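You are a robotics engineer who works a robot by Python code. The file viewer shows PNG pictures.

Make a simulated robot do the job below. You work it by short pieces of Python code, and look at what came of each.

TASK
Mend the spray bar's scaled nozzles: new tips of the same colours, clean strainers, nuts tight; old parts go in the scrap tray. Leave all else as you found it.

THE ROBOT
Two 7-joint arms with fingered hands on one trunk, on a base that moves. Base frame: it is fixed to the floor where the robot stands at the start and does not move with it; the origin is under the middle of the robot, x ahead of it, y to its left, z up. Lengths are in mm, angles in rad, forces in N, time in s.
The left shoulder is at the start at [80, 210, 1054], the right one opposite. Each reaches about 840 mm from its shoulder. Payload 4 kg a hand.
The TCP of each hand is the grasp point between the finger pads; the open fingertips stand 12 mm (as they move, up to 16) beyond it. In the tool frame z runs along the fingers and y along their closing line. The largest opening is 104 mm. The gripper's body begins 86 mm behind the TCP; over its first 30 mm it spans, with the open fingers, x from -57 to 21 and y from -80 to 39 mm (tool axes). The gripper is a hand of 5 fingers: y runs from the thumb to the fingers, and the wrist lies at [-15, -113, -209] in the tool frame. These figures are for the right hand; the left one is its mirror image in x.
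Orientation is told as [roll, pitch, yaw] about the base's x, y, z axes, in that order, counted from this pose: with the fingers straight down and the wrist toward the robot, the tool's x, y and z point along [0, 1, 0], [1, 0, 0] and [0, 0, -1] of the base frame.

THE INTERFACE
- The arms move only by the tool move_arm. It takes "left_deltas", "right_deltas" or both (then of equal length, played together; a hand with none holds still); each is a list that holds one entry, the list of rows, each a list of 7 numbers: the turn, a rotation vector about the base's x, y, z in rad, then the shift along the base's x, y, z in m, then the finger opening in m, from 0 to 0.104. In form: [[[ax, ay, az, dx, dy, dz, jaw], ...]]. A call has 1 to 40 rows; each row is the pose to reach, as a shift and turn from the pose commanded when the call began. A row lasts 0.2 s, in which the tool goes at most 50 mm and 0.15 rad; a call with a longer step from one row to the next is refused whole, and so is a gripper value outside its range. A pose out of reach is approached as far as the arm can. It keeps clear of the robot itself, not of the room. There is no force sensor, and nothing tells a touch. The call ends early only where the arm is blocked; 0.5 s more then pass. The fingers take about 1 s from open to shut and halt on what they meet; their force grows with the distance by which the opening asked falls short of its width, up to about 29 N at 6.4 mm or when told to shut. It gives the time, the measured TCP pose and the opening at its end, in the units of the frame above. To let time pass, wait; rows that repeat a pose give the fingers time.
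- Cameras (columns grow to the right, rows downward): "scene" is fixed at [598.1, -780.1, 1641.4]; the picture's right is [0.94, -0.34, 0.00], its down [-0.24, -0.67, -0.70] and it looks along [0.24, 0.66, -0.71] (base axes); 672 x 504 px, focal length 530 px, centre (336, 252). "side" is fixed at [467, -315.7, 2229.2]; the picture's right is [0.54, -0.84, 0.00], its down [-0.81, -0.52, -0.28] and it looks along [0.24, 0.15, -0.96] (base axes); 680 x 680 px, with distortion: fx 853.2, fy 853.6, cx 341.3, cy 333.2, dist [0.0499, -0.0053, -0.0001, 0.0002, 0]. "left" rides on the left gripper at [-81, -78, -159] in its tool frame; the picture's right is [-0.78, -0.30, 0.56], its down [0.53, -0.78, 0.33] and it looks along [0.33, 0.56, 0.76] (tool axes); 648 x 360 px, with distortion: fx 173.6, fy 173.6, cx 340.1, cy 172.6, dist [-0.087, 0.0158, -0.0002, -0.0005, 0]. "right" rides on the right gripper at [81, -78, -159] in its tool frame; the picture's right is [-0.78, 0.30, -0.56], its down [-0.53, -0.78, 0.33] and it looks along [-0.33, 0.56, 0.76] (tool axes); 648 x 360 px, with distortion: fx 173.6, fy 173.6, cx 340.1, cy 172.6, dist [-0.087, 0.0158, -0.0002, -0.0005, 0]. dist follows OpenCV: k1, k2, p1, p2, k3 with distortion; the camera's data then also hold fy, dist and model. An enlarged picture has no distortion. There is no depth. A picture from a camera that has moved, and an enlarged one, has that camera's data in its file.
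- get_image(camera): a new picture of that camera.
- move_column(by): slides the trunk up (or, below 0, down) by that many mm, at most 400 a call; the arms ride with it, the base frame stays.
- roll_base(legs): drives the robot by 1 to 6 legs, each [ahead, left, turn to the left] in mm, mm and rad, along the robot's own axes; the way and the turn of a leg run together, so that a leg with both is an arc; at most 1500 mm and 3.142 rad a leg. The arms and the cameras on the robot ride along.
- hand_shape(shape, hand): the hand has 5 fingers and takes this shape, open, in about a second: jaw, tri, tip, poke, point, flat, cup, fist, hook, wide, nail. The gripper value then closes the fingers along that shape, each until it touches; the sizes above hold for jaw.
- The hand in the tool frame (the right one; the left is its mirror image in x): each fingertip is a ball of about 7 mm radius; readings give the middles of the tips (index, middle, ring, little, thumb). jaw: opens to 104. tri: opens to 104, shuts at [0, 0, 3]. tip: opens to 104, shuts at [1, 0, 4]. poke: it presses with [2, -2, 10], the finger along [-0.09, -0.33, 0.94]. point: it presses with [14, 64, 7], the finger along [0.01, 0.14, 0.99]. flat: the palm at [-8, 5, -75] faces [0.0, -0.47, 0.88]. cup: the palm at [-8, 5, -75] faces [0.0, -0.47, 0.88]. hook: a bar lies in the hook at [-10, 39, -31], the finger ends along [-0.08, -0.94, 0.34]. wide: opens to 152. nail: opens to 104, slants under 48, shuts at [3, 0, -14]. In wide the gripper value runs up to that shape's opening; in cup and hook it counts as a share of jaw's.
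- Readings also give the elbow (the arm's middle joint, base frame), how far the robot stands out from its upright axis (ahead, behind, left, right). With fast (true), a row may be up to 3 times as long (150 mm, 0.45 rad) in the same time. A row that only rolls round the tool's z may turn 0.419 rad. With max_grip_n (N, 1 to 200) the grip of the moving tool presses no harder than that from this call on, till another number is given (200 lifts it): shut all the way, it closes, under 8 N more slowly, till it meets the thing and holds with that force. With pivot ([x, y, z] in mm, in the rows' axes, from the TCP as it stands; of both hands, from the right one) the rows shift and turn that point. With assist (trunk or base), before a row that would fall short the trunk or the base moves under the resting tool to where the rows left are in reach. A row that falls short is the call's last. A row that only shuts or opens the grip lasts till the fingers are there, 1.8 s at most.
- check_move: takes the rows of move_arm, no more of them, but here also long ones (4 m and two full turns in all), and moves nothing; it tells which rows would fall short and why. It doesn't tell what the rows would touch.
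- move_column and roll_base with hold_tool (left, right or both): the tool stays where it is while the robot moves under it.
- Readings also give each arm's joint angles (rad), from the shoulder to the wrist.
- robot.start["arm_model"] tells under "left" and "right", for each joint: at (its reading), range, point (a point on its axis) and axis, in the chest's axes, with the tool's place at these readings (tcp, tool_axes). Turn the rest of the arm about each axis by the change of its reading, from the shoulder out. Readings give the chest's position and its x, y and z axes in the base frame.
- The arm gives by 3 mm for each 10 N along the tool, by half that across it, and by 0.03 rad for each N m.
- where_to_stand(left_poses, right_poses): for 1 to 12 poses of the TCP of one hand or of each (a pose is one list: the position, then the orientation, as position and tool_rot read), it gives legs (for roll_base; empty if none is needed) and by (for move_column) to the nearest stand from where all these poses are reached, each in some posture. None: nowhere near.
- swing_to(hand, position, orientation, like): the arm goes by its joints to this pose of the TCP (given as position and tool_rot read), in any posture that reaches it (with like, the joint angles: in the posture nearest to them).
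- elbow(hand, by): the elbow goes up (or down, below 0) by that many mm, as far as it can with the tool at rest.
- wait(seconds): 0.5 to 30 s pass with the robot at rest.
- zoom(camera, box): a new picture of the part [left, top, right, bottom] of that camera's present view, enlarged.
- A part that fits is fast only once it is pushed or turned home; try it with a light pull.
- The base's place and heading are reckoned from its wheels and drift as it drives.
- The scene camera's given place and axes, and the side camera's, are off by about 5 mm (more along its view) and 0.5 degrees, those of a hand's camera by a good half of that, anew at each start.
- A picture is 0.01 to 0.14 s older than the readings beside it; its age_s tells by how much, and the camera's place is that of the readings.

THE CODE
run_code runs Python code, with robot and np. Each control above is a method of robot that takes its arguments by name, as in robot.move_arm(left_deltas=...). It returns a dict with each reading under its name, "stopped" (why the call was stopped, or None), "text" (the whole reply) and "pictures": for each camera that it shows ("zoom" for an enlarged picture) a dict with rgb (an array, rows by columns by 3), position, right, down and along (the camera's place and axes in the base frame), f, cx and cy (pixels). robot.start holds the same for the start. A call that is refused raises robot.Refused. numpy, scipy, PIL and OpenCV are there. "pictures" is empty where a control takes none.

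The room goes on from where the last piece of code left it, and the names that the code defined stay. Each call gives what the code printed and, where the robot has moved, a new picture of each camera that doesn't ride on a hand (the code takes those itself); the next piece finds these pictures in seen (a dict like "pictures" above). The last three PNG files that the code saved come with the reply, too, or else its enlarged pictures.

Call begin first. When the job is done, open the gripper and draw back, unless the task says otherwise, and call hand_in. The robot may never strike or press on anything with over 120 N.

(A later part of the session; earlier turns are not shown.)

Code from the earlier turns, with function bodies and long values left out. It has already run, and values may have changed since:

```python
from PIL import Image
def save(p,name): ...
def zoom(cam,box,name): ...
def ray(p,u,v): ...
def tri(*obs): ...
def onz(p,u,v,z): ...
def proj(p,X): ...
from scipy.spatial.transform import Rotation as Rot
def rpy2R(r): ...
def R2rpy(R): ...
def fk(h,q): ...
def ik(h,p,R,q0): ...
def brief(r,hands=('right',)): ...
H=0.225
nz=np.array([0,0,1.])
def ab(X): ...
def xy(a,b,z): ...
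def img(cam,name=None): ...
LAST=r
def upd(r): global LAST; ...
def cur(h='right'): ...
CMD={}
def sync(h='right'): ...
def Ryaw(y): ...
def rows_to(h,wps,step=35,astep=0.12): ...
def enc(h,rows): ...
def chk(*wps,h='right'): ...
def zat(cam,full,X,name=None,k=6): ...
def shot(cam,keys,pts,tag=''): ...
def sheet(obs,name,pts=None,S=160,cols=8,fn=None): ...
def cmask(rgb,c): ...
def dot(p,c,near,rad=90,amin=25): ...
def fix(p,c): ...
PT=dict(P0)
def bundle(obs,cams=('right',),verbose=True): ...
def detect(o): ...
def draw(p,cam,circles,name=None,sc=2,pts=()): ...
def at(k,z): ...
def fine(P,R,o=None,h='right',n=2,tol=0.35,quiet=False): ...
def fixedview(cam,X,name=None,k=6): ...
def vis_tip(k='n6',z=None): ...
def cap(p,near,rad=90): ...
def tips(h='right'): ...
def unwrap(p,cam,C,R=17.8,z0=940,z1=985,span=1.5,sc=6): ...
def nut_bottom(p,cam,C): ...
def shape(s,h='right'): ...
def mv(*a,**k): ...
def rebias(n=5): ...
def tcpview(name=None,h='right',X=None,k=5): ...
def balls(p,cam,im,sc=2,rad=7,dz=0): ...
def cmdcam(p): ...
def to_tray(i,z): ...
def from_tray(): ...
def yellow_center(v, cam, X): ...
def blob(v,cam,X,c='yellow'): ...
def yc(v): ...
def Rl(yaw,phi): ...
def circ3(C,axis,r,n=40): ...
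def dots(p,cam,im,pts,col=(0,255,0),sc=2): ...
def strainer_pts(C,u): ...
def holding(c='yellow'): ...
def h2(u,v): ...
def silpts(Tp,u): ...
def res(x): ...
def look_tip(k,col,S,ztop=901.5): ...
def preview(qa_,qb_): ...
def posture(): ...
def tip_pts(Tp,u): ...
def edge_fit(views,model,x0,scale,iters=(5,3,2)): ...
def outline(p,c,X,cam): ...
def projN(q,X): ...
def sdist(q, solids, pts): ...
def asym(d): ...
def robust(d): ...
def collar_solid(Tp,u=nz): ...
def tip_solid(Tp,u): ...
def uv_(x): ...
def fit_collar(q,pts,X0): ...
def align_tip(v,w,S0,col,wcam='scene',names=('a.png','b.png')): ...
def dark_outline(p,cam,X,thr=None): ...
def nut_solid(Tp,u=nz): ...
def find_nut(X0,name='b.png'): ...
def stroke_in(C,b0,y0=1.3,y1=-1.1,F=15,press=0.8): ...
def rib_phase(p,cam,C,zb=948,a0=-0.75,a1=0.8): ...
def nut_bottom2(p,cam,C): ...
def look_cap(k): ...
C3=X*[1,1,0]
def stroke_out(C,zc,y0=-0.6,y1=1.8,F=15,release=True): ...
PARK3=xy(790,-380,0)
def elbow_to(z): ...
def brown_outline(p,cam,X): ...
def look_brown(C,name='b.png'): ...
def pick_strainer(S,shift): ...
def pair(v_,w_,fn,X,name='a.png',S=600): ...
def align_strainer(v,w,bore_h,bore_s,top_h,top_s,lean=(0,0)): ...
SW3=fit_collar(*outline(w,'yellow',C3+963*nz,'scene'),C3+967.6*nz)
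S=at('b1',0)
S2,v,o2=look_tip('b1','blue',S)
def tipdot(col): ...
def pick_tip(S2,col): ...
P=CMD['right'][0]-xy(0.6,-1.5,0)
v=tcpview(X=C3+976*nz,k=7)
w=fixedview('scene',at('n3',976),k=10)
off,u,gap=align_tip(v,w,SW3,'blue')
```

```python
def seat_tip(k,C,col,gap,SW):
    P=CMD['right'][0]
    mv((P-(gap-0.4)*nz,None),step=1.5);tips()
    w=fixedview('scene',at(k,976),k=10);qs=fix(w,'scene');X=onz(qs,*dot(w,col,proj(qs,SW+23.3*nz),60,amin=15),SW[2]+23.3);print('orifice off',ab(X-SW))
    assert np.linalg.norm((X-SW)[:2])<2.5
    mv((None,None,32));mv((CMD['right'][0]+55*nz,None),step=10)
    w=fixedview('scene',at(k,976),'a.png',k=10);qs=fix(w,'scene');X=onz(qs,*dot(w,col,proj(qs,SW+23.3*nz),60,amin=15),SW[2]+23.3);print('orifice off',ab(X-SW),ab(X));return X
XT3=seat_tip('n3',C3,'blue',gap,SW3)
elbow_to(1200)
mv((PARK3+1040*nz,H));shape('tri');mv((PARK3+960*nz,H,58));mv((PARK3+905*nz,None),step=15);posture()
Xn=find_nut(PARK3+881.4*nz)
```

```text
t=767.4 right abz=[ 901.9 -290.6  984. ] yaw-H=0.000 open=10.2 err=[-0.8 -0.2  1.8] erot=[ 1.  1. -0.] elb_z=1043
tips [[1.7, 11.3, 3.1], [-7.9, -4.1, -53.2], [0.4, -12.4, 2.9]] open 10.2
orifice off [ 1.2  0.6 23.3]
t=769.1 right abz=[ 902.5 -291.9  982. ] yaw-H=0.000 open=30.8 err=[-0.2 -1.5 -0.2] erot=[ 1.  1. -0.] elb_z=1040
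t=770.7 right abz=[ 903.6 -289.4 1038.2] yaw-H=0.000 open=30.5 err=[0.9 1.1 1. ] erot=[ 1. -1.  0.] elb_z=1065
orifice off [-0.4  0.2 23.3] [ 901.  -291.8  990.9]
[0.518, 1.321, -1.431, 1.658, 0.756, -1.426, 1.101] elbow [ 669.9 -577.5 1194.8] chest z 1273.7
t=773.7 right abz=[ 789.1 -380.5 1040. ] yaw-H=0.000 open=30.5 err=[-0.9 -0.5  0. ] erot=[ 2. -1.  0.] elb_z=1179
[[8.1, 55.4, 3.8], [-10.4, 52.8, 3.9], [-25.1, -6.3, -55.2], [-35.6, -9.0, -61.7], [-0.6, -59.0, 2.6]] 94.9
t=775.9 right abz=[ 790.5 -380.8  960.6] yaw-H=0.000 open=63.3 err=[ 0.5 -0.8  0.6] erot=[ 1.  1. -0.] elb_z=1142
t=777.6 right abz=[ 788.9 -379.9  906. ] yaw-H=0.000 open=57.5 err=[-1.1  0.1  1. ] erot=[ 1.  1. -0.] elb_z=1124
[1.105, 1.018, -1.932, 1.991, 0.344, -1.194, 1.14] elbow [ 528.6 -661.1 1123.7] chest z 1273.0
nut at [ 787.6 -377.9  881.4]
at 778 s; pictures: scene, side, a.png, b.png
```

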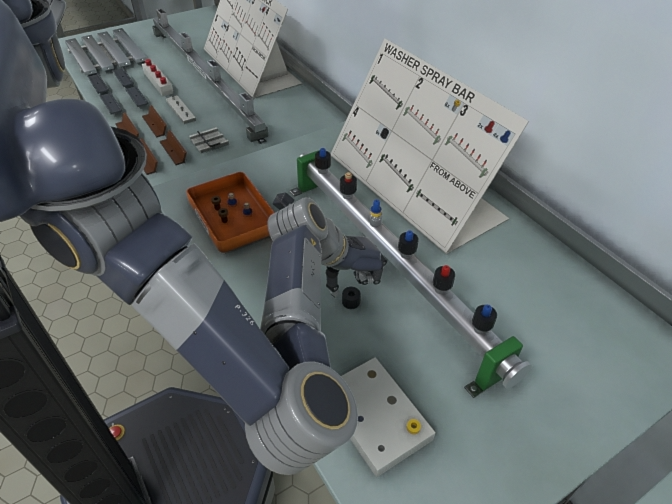

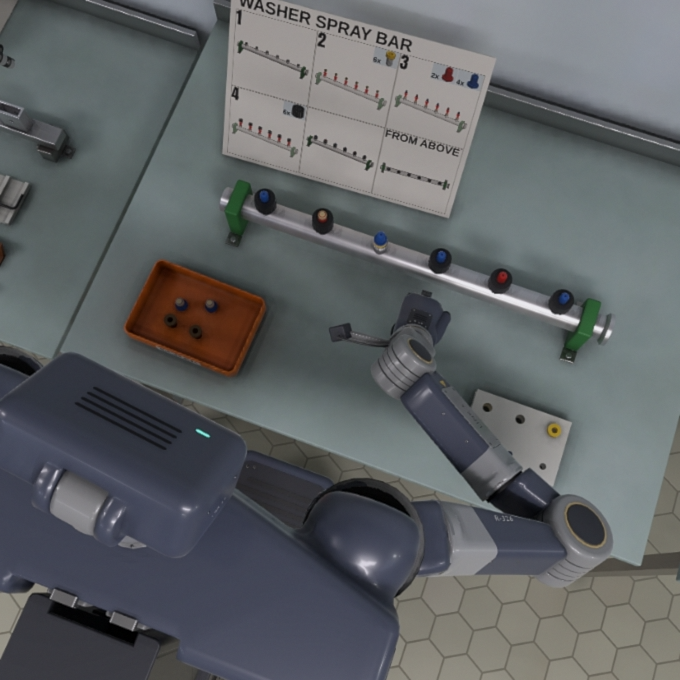

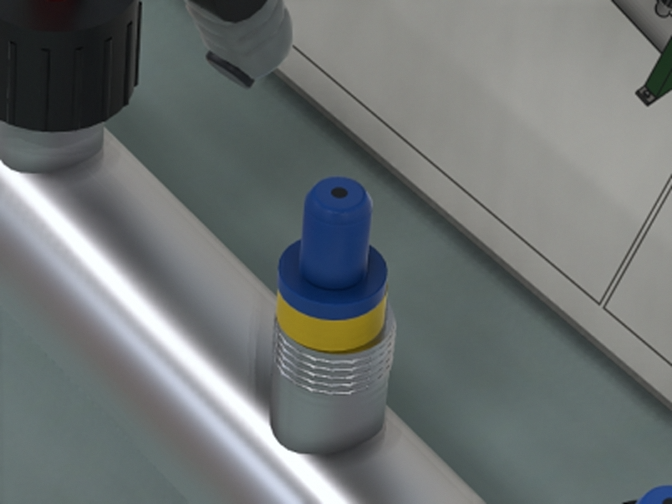

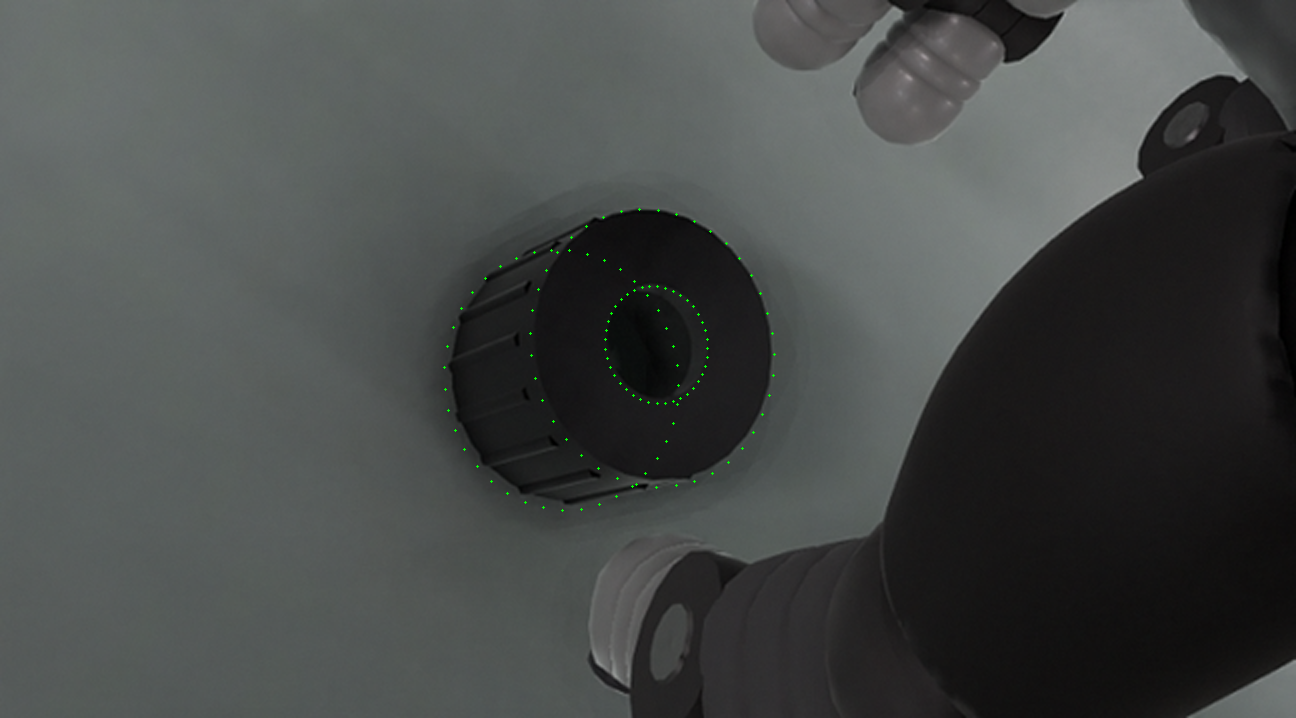

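```python
def fetch_nut(Xn,C,k,yaw):
    G=Xn*[1,1,0]+CMD['right'][1]@np.array([0,0.8,0])
    mv((G+871.5*nz,None),step=8,quiet=True);mv((None,None,0),max_grip_n=8);tips()
    mv((G+900*nz,None),step=6,quiet=True);mv((G+1030*nz,None),(C+1035*nz,H+yaw),step=20);tips()
    elbow_to(1060)
    mv((C+1016*nz,None),step=6);posture()
def nut_views(C,k,B,top,name='a.png'):
    v=tcpview(X=(top+B)/2,k=5);w=fixedview('scene',(top+B)/2,k=9);c=cmdcam(v)
    Cs=[(top,17.3),(top,7.3),(top-26*nz,17.5),(B,11.5,(255,0,255))]
    a_=draw(c,'right',Cs,sc=2);b_=draw(w,'scene',Cs,sc=2);Image.fromarray(np.hstack([a_[:700,300:1000],b_[150:850,330:1030]])).save(name);return c,w
fetch_nut(Xn,C3,'n3',0.1)
B3=xy(902.4,-292.3,959.4)
c,w=nut_views(C3,'n3',B3,B3*[1,1,0]+1025*nz)
```

```text
t=780.8 right abz=[ 787.3 -377.9  871.9] yaw-H=0.000 open=25.6 err=[-1.  -0.   0.4] erot=[ 1.  1. -0.] elb_z=1106
tips [[9.6, 16.0, 4.5], [-8.8, 18.3, 3.8], [0.3, -24.7, 2.4]] open 25.6
t=785.9 right abz=[ 902.4 -292.4 1036.2] yaw-H=0.101 open=25.5 err=[-0.9 -0.4  1.2] erot=[-1.7 -3.2  1. ] elb_z=1194
tips [[9.6, 16.0, 4.5], [-9.0, 18.0, 4.9], [-0.3, -24.2, 3.3]] open 25.5
[0.3, 0.84, -0.813, 1.663, 0.332, -1.639, 0.543] elbow [ 625.6 -497.7 1059.6] chest z 1272.1
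t=788.6 right abz=[ 903.3 -291.3 1017.6] yaw-H=0.101 open=24.4 err=[-0.   0.7  1.6] erot=[ 1.2 -1.9  1. ] elb_z=1052
[0.312, 0.796, -0.834, 1.655, 0.304, -1.592, 0.539] elbow [ 618.  -495.1 1051.8] chest z 1272.1
at 789 s; pictures: scene, side, a.png
```

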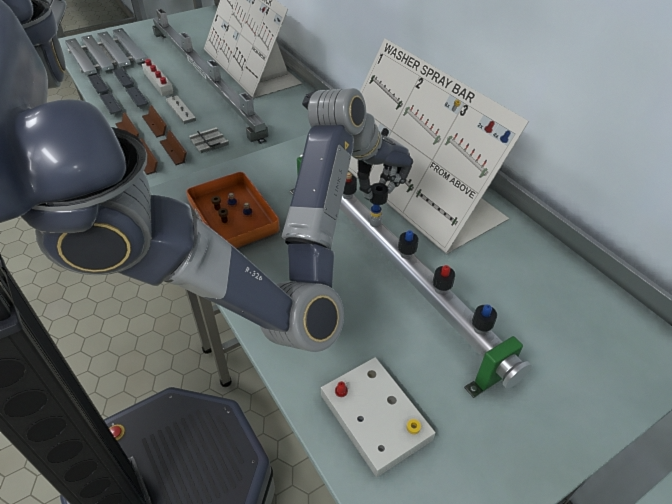

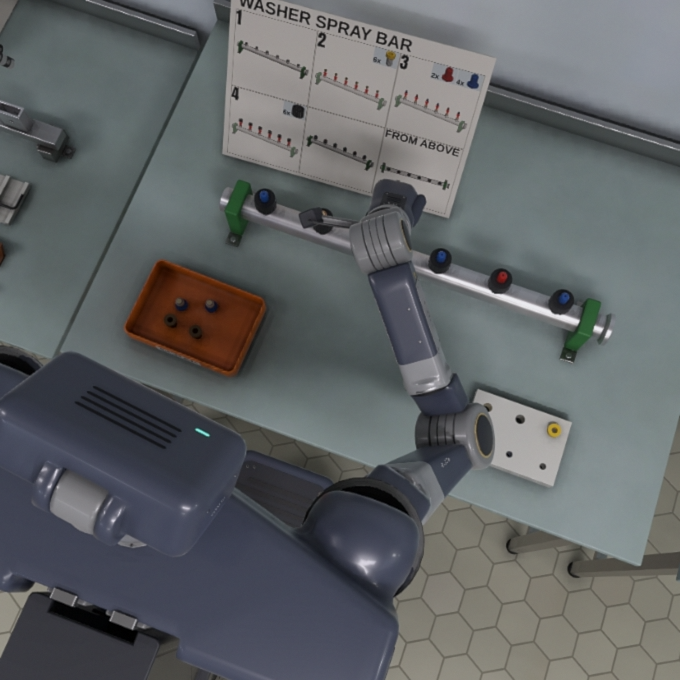

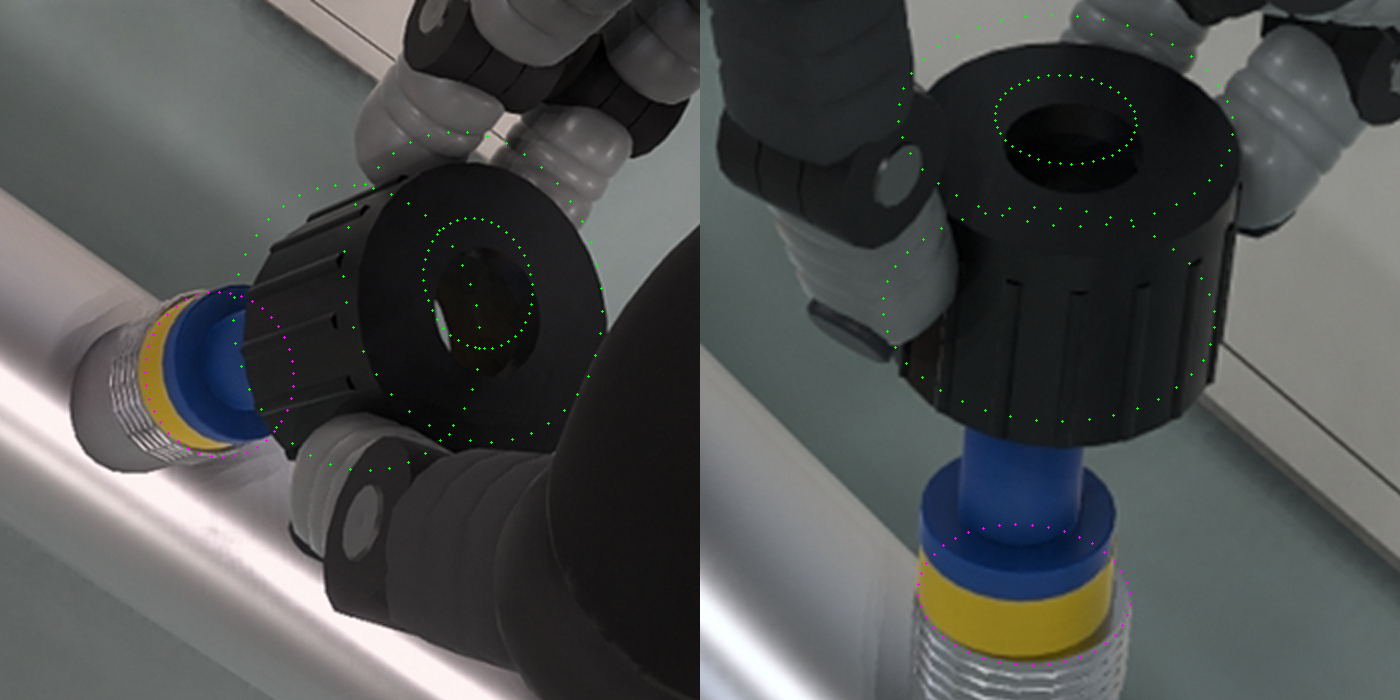

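```python
def nut_correct(c,w,ph,ps,tg):
    X,e=tri((fix(c,'right'),*h2(ph[0]+300,ph[1])),(fix(w,'scene'),*h2(ps[0]-700+330,ps[1]+150)))
    dn=(tg-X)*[1,1,0];print('nut top',ab(X),e,'correction',ab(dn));return (CMD['right'][0]+dn)*[1,1,0],X[2]-CMD['right'][0][2]
tg3=(B3*0.6+XT3*0.4)*[1,1,0]
P,NOFF=nut_correct(c,w,(487+7,312+2),(1075,147),tg3);print(NOFF)
mv((P+1016*nz,None),step=3);mv((P+(1000-NOFF)*nz,None),step=4);tips()
c,w=nut_views(C3,'n3',B3,tg3+1000*nz)
```

```text
nut top [ 900.9 -296.  1024.3] [np.float64(0.1664594589930949), np.float64(0.1664594589929134)] correction [ 1.   3.9 -0. ]
8.344521737447849
t=789.5 right abz=[ 903.9 -287.8 1016.5] yaw-H=0.101 open=24.8 err=[-0.4  0.2  0.5] erot=[1.  0.1 1. ] elb_z=1052
t=791.3 right abz=[ 905.3 -287.6  991.8] yaw-H=0.099 open=26.2 err=[1.  0.4 0.1] erot=[ 1.2 -1.9 -1. ] elb_z=1043
tips [[9.9, 15.5, 4.4], [-9.1, 17.9, 3.1], [0.8, -25.6, 3.6]] open 26.2
at 791 s; pictures: scene, side, a.png
```

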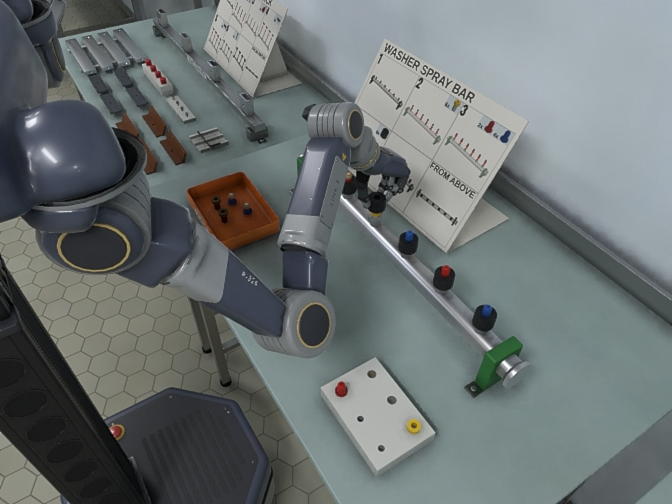

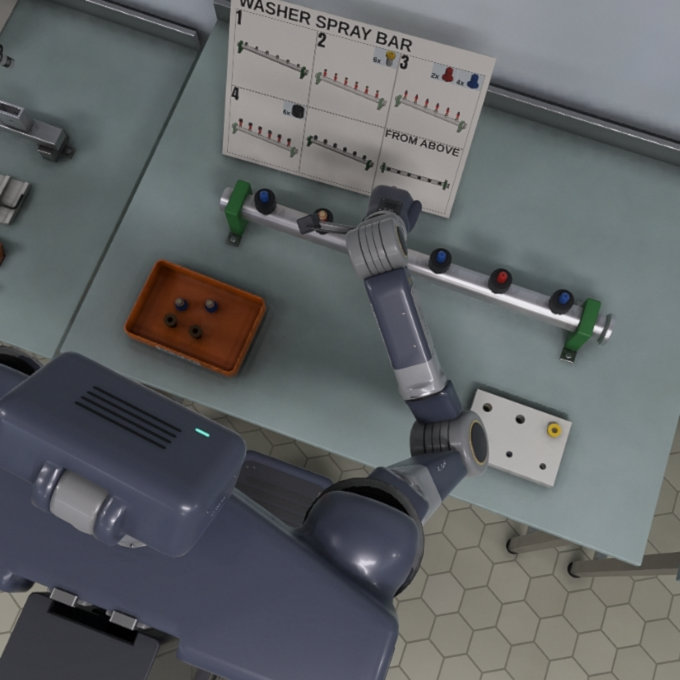

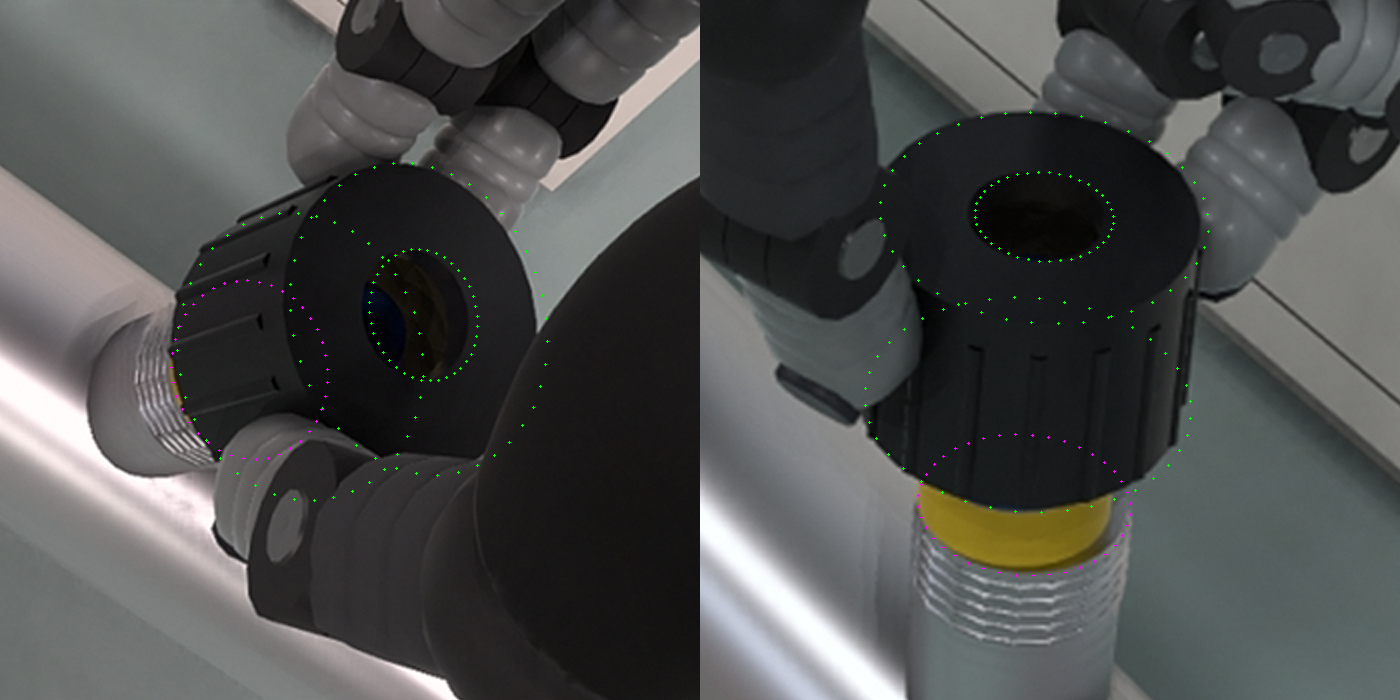

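```python
P=P+xy(0.3,-0.2,0)
mv((P+(988-NOFF)*nz,None),step=1.5,quiet=True);mv((P+(980.0-NOFF)*nz,None),step=1.5);tips()
mv((None,None,58),quiet=True)
w=fixedview('scene',at('n3',965),'a.png',k=8);bb=nut_bottom2(w,'scene',PT['n3']);print(bb);v=tcpview('b.png')
def screw(C,k,n,bb,y0=1.7,y1=-0.6,yv=-0.1):
    for s in range(n):
        stroke_in(C,bb-0.85,y0=y0,y1=y1)
        mv((C+(bb+16)*nz,H+yv),astep=0.3,quiet=True)
        if LAST['right_elbow'][2]>1085: elbow_to(1050)
        w=fixedview('scene',at(k,965),k=8);b2=nut_bottom2(w,'scene',PT[k]);print('bottom',b2,rib_phase(w,'scene',PT[k],zb=b2),'q2',LAST['right_joint angles'][1])
        assert 0.4<bb-b2<1.2,(bb,b2)
        bb=b2
    return bb,w
if 954<bb<955.6: bb,w=screw(C3,'n3',3,bb)
```

```text
t=795.1 right abz=[ 905.1 -287.6  972.3] yaw-H=0.101 open=24.0 err=[0.5 0.7 0.6] erot=[ 1.2 -1.9  1. ] elb_z=1038
tips [[9.9, 15.5, 4.4], [-9.1, 19.0, 3.7], [0.2, -24.2, 3.4]] open 24.0
954.851
t=805.5 right abz=[ 902.4 -291.4  970.1] yaw-H=-0.598 open=26.6 err=[-0.9  0.6  0.6] erot=[-0.3  1.4  2. ] elb_z=1048
tips [[8.4, 18.5, 3.8], [-8.4, 20.1, 3.7], [-1.0, -21.7, 3.3]] open 26.6
bottom 954.089 (0.195, 0.66) q2 0.702
t=816.1 right abz=[ 903. -293.  969.] yaw-H=-0.603 open=26.9 err=[-0.3 -1.1  0.3] erot=[-2.3 -3.3 -3. ] elb_z=1045
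tips [[8.9, 19.5, 4.2], [-7.8, 20.8, 3.9], [0.2, -21.8, 3.1]] open 26.9
bottom 953.338 (0.267, 0.66) q2 0.717
t=826.5 right abz=[ 904.4 -291.9  969. ] yaw-H=-0.598 open=27.3 err=[1. 0. 1.] erot=[ 3.9 -1.4  2. ] elb_z=1051
tips [[7.7, 19.4, 3.4], [-9.9, 20.0, 3.9], [0.1, -21.8, 3.0]] open 27.3
bottom 952.62 (0.283, 0.65) q2 0.721
at 829 s; pictures: scene, side, a.png, b.png
```

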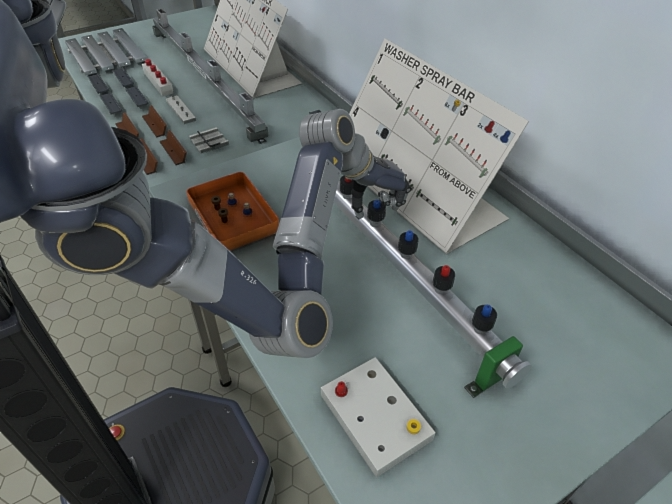

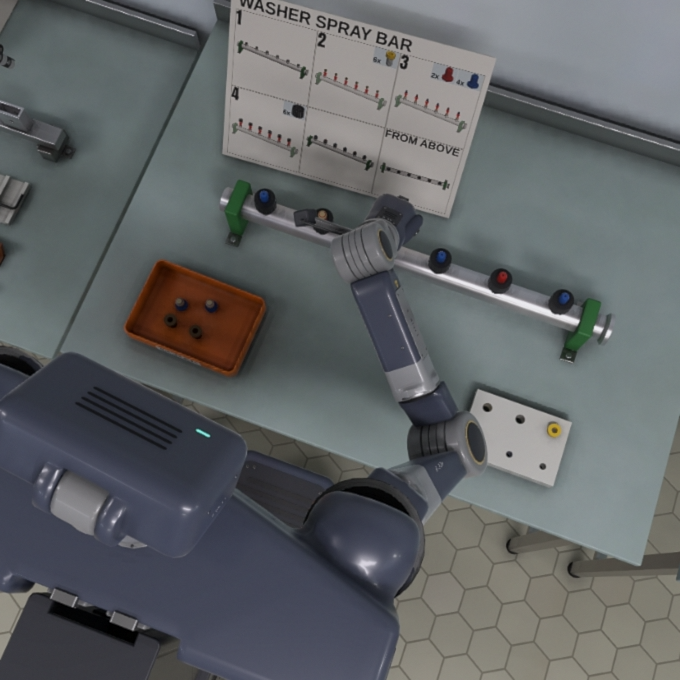

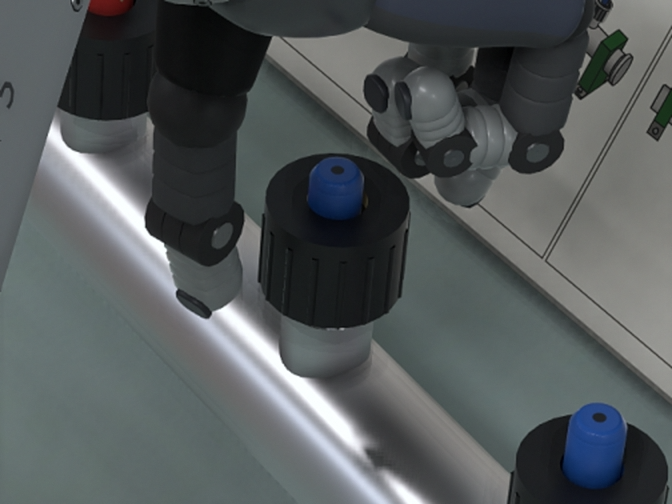

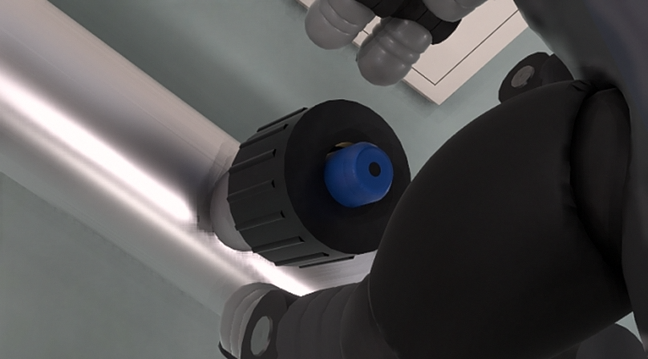

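```python
import inspect
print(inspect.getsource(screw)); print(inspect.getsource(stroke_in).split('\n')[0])
bb,w=screw(C3,'n3',4,bb); print(bb)
```

```text
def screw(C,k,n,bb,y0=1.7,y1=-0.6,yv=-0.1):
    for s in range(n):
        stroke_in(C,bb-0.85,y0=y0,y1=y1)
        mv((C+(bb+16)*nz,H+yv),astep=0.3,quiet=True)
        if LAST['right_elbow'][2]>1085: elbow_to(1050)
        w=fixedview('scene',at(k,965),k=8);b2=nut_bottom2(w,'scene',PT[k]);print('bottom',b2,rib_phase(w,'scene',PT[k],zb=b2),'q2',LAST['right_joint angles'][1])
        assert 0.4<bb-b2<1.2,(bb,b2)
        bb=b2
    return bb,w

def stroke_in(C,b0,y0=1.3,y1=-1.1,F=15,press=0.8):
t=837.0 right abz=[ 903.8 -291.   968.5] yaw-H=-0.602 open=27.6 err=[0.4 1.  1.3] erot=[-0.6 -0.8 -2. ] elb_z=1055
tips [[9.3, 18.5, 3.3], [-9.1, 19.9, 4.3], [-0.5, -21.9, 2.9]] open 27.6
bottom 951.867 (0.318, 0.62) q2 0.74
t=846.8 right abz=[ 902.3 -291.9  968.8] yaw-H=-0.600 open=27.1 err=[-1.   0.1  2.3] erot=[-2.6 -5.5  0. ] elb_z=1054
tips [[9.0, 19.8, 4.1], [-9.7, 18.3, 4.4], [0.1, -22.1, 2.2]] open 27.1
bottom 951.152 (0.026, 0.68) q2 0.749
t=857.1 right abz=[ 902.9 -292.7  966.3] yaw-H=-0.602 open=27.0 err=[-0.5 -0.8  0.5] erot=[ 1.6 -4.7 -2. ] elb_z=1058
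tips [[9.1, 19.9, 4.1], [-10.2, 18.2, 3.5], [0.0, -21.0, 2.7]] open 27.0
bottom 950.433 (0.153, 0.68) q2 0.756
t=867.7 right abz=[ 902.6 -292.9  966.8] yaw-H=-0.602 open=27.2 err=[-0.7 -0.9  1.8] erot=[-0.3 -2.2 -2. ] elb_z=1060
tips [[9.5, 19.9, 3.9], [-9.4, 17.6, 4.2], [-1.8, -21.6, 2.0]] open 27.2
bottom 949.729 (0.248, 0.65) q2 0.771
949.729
at 870 s; pictures: scene, side, 1054_zoom.png, 1060_zoom.png, 1066_zoom.png
```

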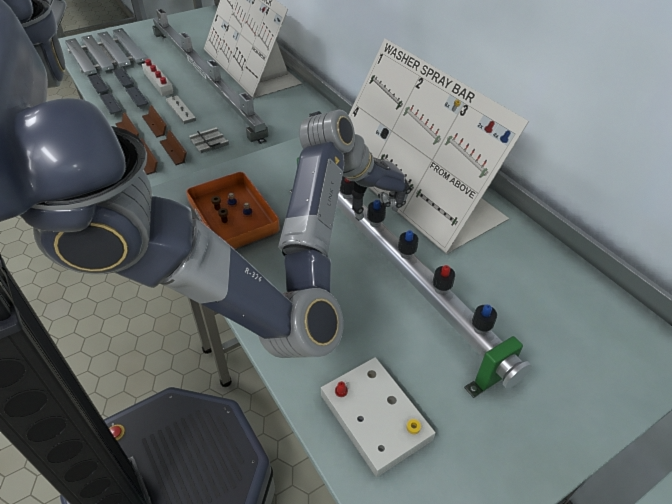

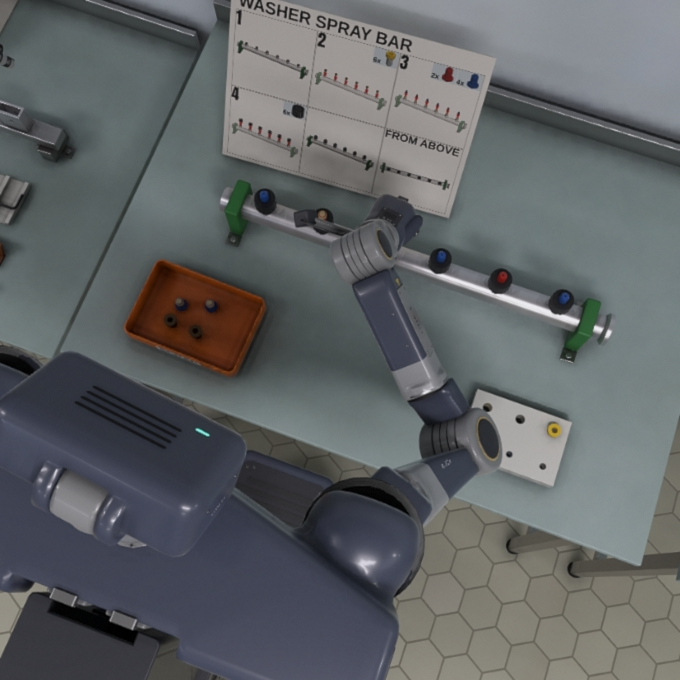

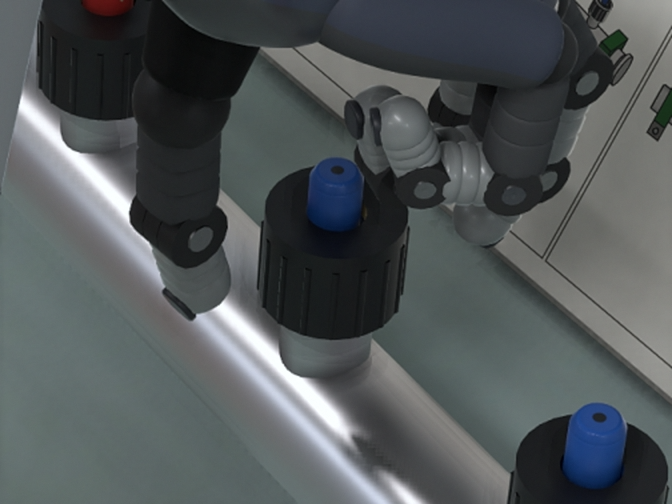

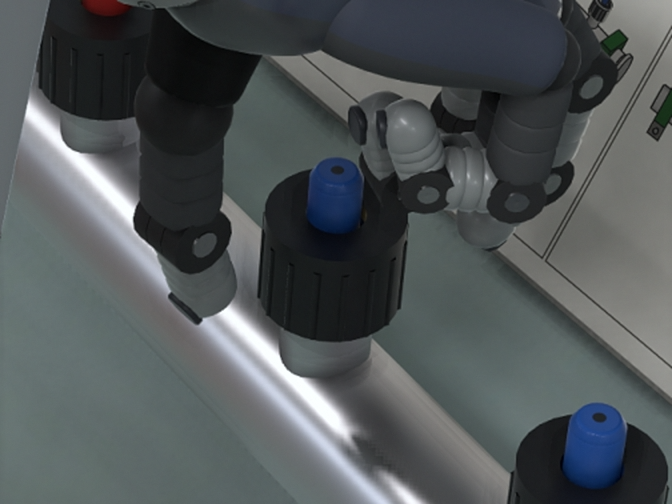

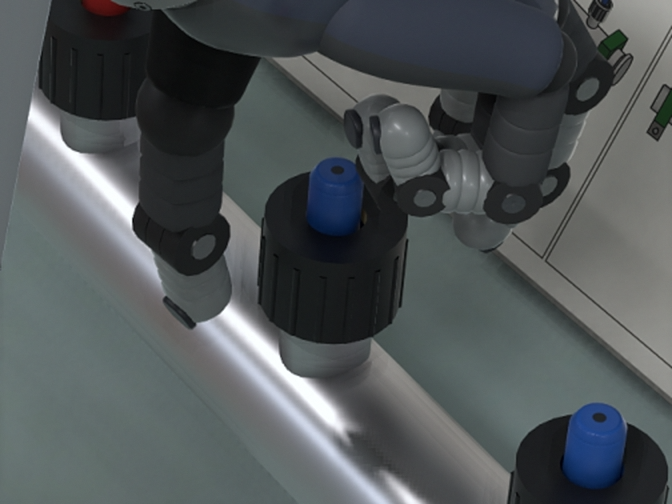

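```python
def meas(k):
    w=fixedview('scene',at(k,965),k=8);b2=nut_bottom2(w,'scene',PT[k]);print('bottom',b2,rib_phase(w,'scene',PT[k],zb=b2));return b2,w
stroke_in(C3,bb-0.85,y0=1.7,y1=-0.3)
mv((C3+965*nz,H-0.1),astep=0.3,quiet=True)
bb,w=meas('n3');posture()
```

```text
t=877.5 right abz=[ 902.8 -292.2  965.6] yaw-H=-0.299 open=24.7 err=[-0.6 -0.2  1.2] erot=[-3.4 -4.2  1. ] elb_z=1054
tips [[7.9, 19.0, 4.4], [-10.1, 19.2, 3.6], [-1.5, -22.1, 3.1]] open 24.7
bottom 949.105 (0.256, 0.65)
[0.37, 0.777, -1.058, 1.599, 0.206, -1.524, 0.848] elbow [ 612.2 -510.1 1050.5] chest z 1272.7
at 880 s; pictures: scene, side, 1073_zoom.png
```

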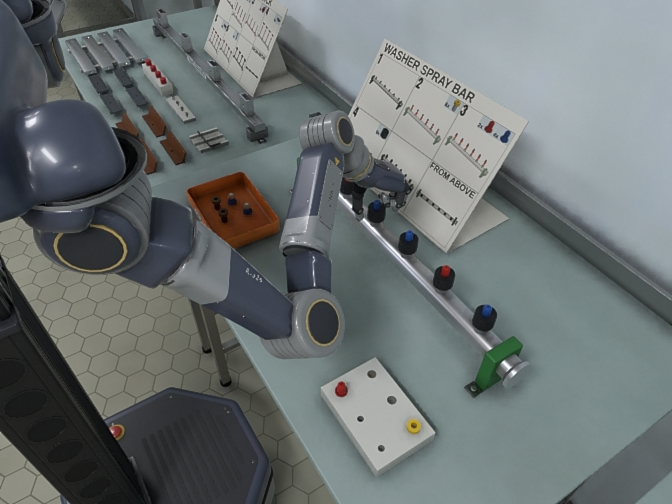

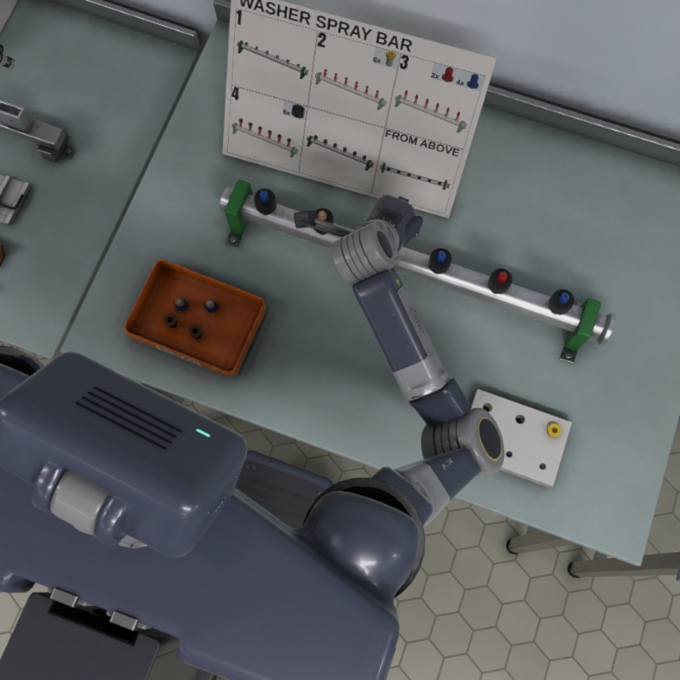

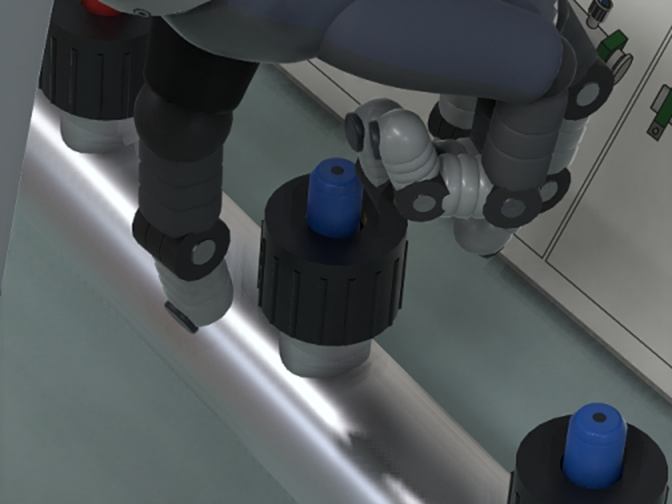

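```python
def tighten(C,k,y0,steps,z=965,lim=0.032):
    mv((C+z*nz,H+y0,None),astep=0.3,quiet=True)
    mv((None,None,0),max_grip_n=200,quiet=True);tips()
    y=y0
    for s in steps:
        y-=s;mv((C+(z-0.3*(y0-y))*nz,H+y),astep=0.08);tips()
        p,Q=cur();e=Rot.from_matrix(Q@CMD['right'][1].T).as_rotvec()[2]
        w=fixedview('scene',at(k,965),k=8);print('  turned',round(y0-y,2),'lag',round(e,4),rib_phase(w,'scene',PT[k],zb=949))
        if e>lim: break
    return y
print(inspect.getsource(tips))
y=tighten(C3,'n3',0.6,[0.2,0.15,0.15,0.15,0.15])
```

```text
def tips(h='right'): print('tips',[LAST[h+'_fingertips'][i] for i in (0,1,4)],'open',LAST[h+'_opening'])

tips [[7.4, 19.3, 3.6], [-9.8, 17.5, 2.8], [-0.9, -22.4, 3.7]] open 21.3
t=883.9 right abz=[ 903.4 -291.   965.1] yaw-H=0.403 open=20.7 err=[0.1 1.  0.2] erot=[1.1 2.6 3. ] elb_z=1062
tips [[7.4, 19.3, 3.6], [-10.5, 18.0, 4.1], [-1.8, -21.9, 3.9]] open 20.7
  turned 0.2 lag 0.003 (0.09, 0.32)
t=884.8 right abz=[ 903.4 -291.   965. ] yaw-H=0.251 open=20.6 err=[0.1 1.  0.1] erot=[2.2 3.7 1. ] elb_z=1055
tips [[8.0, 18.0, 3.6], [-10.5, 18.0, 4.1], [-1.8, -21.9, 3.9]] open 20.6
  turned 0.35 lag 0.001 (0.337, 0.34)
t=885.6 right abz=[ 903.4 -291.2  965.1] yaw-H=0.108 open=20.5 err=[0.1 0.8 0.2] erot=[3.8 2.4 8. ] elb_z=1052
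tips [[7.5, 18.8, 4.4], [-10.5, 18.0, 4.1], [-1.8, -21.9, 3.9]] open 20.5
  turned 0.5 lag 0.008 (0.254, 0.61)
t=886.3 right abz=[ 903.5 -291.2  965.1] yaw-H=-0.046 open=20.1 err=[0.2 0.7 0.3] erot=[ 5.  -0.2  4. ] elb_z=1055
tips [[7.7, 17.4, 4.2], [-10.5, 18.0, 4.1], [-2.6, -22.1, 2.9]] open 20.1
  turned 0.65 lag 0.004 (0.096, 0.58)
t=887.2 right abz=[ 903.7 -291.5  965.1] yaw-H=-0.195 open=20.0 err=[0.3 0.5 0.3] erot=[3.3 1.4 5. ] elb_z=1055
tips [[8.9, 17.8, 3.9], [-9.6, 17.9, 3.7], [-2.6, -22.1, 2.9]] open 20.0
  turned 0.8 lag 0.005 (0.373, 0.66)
at 887 s; pictures: scene, side, 1082_zoom.png, 1084_zoom.png, 1086_zoom.png
```

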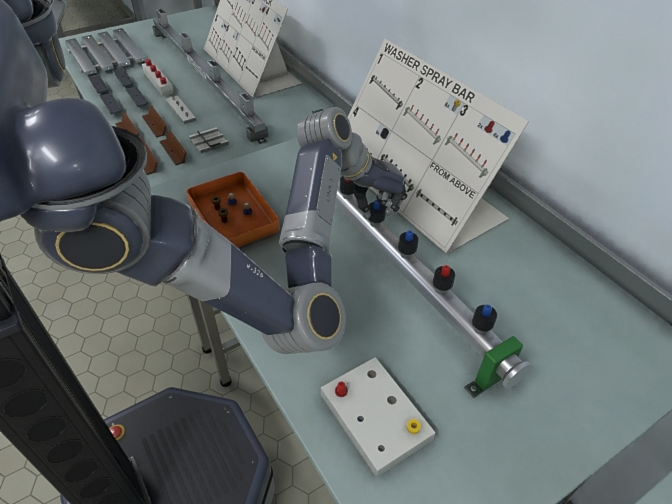

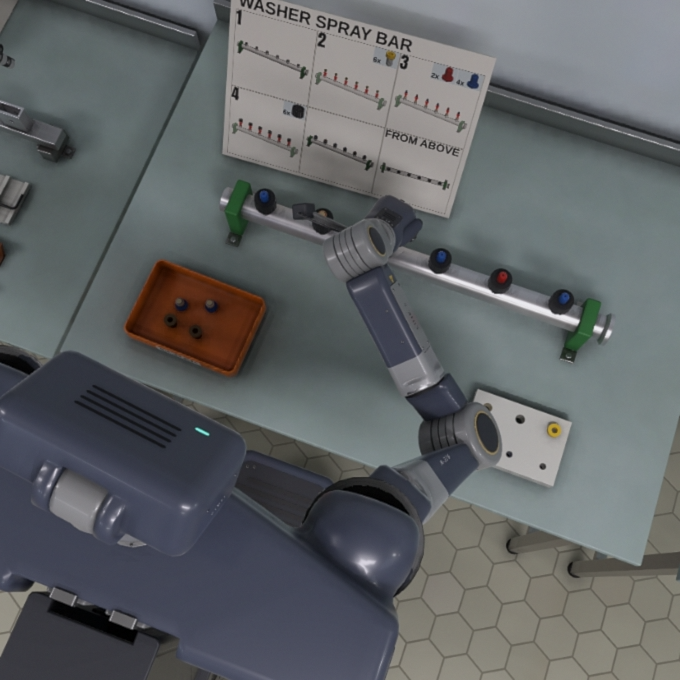

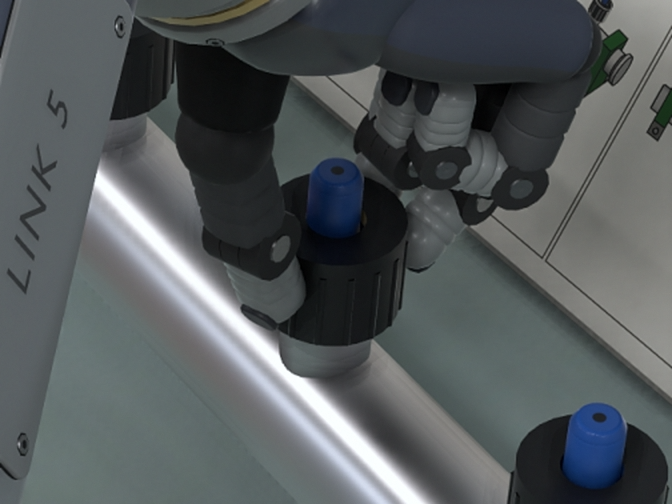

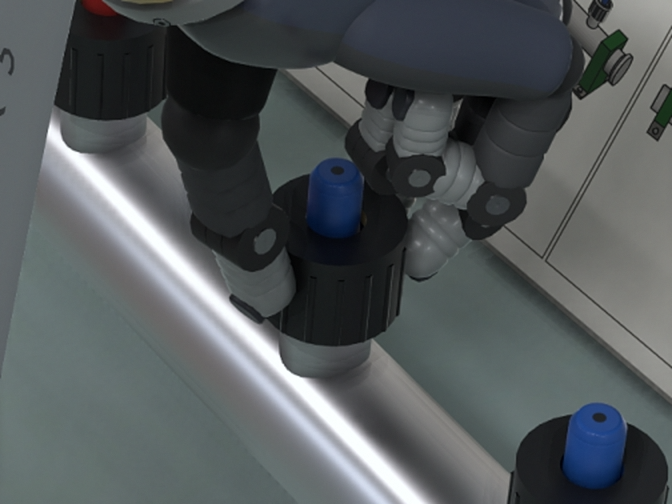

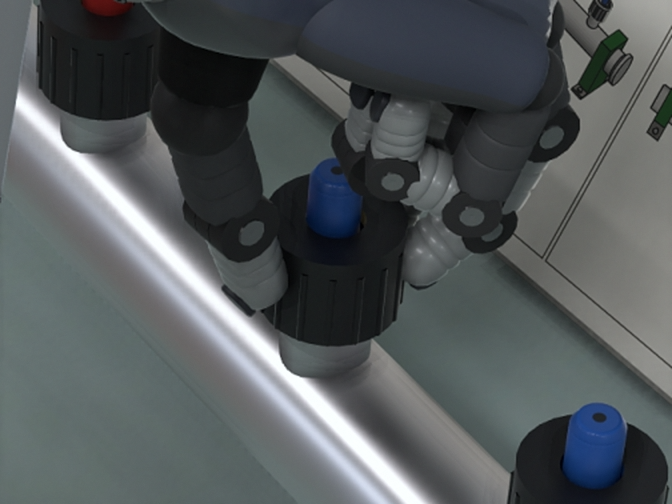

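```python
mv((None,None,58),quiet=True);mv((C3+965*nz,H-0.1),quiet=True)
bb,w=meas('n3')
y=tighten(C3,'n3',0.4,[0.15,0.15,0.12])
```

```text
bottom 948.915 (0.388, 0.64)
tips [[9.2, 19.9, 3.5], [-9.0, 19.0, 4.0], [1.9, -21.4, 3.3]] open 29.1
t=892.9 right abz=[ 902.9 -291.1  965.7] yaw-H=0.262 open=22.9 err=[-0.4  0.9  0.7] erot=[ 2.1  3.7 12. ] elb_z=1055
tips [[8.1, 18.2, 3.2], [-11.1, 19.1, 4.2], [-2.7, -21.9, 3.1]] open 22.9
  turned 0.15 lag 0.012 (0.342, 0.49)
t=893.8 right abz=[ 903.1 -290.7  965.8] yaw-H=0.109 open=21.8 err=[-0.2  1.2  0.9] erot=[ 2.3 -2.8  9. ] elb_z=1050
tips [[10.0, 16.2, 3.3], [-9.0, 20.0, 3.8], [-5.6, -21.6, 1.4]] open 21.8
  turned 0.3 lag 0.009 (0.313, 0.53)
t=894.5 right abz=[ 903.7 -291.2  964.9] yaw-H=-0.005 open=21.8 err=[0.4 0.8 0. ] erot=[ 3.9 -6.  15. ] elb_z=1054
tips [[9.0, 17.1, 4.5], [-7.6, 19.8, 3.7], [-3.2, -21.4, 2.8]] open 21.8
  turned 0.42 lag 0.015 (0.199, 0.58)
at 895 s; pictures: scene, side, 1094_zoom.png, 1096_zoom.png, 1098_zoom.png
```

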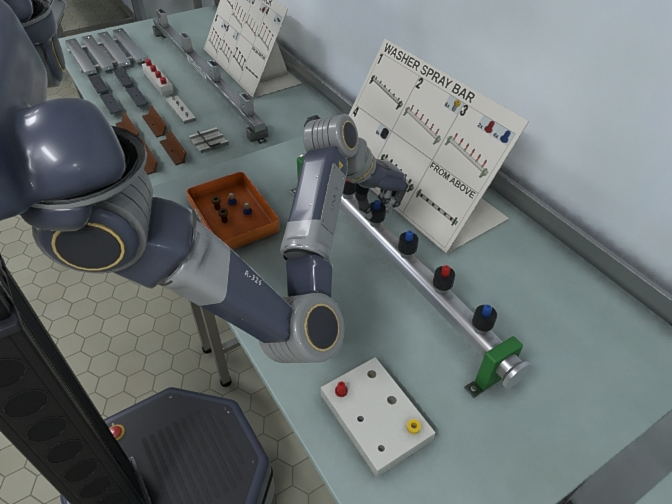

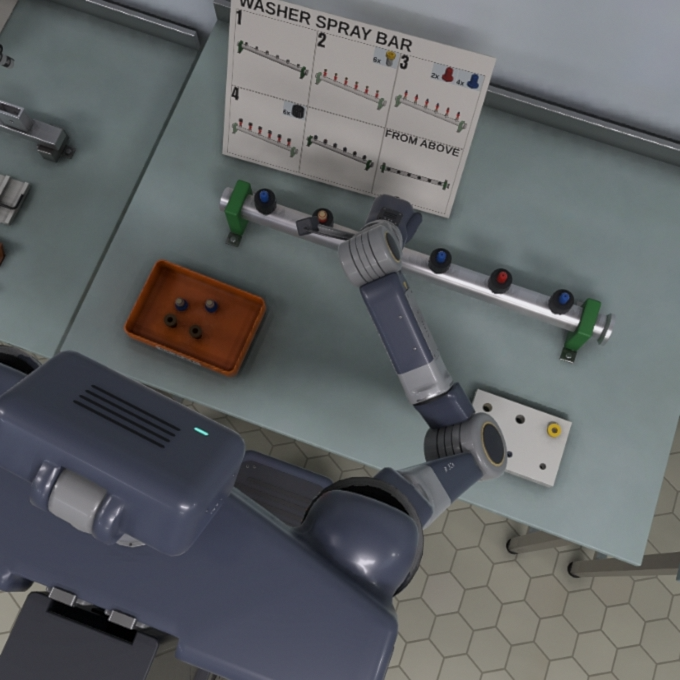

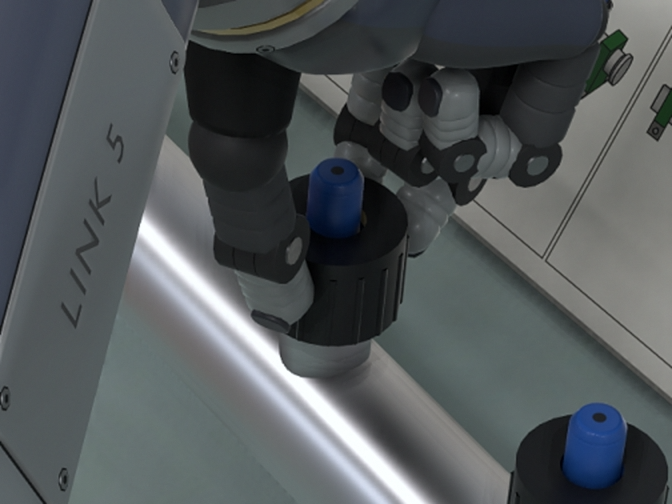

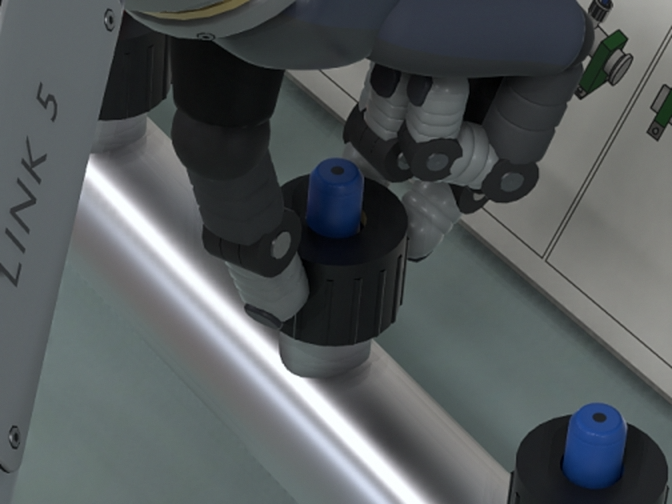

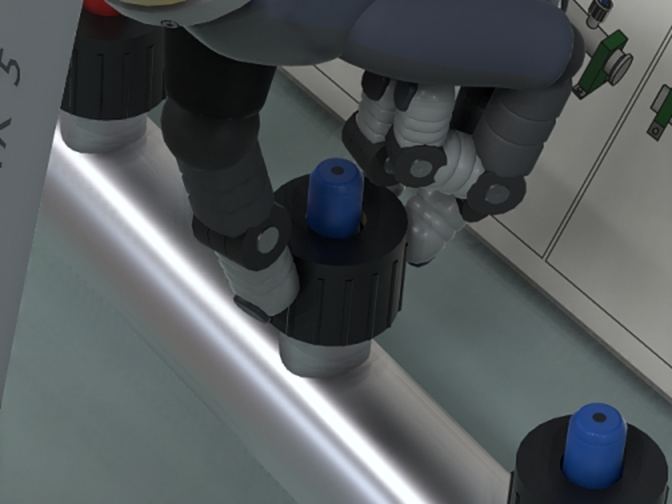

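```python
def more(C,k,y,steps,lim=0.032):
    for s in steps:
        y-=s;mv((CMD['right'][0]-0.3*s*nz,H+y),astep=0.06);tips()
        p,Q=cur();e=Rot.from_matrix(Q@CMD['right'][1].T).as_rotvec()[2]
        w=fixedview('scene',at(k,965),k=8);print('  yaw',round(y,2),'lag',round(e,4),rib_phase(w,'scene',PT[k],zb=949))
        if e>lim or abs(LAST['right_fingertips'][4][0])>8: break
    return y
y=more(C3,'n3',y,[0.12,0.12,0.12])
```

```text
t=895.5 right abz=[ 902.5 -290.6  966.3] yaw-H=-0.124 open=21.7 err=[-0.8  1.4  1.5] erot=[-3.5 -3.6 16. ] elb_z=1056
tips [[10.3, 17.8, 2.8], [-7.1, 19.6, 3.3], [-0.3, -21.8, 2.9]] open 21.7
  yaw -0.14 lag 0.016 (0.088, 0.68)
t=896.5 right abz=[ 902.7 -290.3  966.3] yaw-H=-0.241 open=21.7 err=[-0.6  1.6  1.5] erot=[-4.4 -0.9 19. ] elb_z=1053
tips [[10.3, 17.8, 2.8], [-7.1, 19.6, 3.3], [-0.3, -21.8, 2.9]] open 21.7
  yaw -0.26 lag 0.019 (0.002, 0.66)
t=897.2 right abz=[ 902.8 -290.2  966.3] yaw-H=-0.360 open=21.7 err=[-0.5  1.7  1.5] erot=[-3.7 -3.9 20. ] elb_z=1054
tips [[10.3, 17.8, 2.8], [-7.1, 19.6, 3.3], [0.9, -22.8, 2.9]] open 21.7
  yaw -0.38 lag 0.02 (0.29, 0.66)
at 897 s; pictures: scene, side, 1101_zoom.png, 1103_zoom.png, 1105_zoom.png
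```

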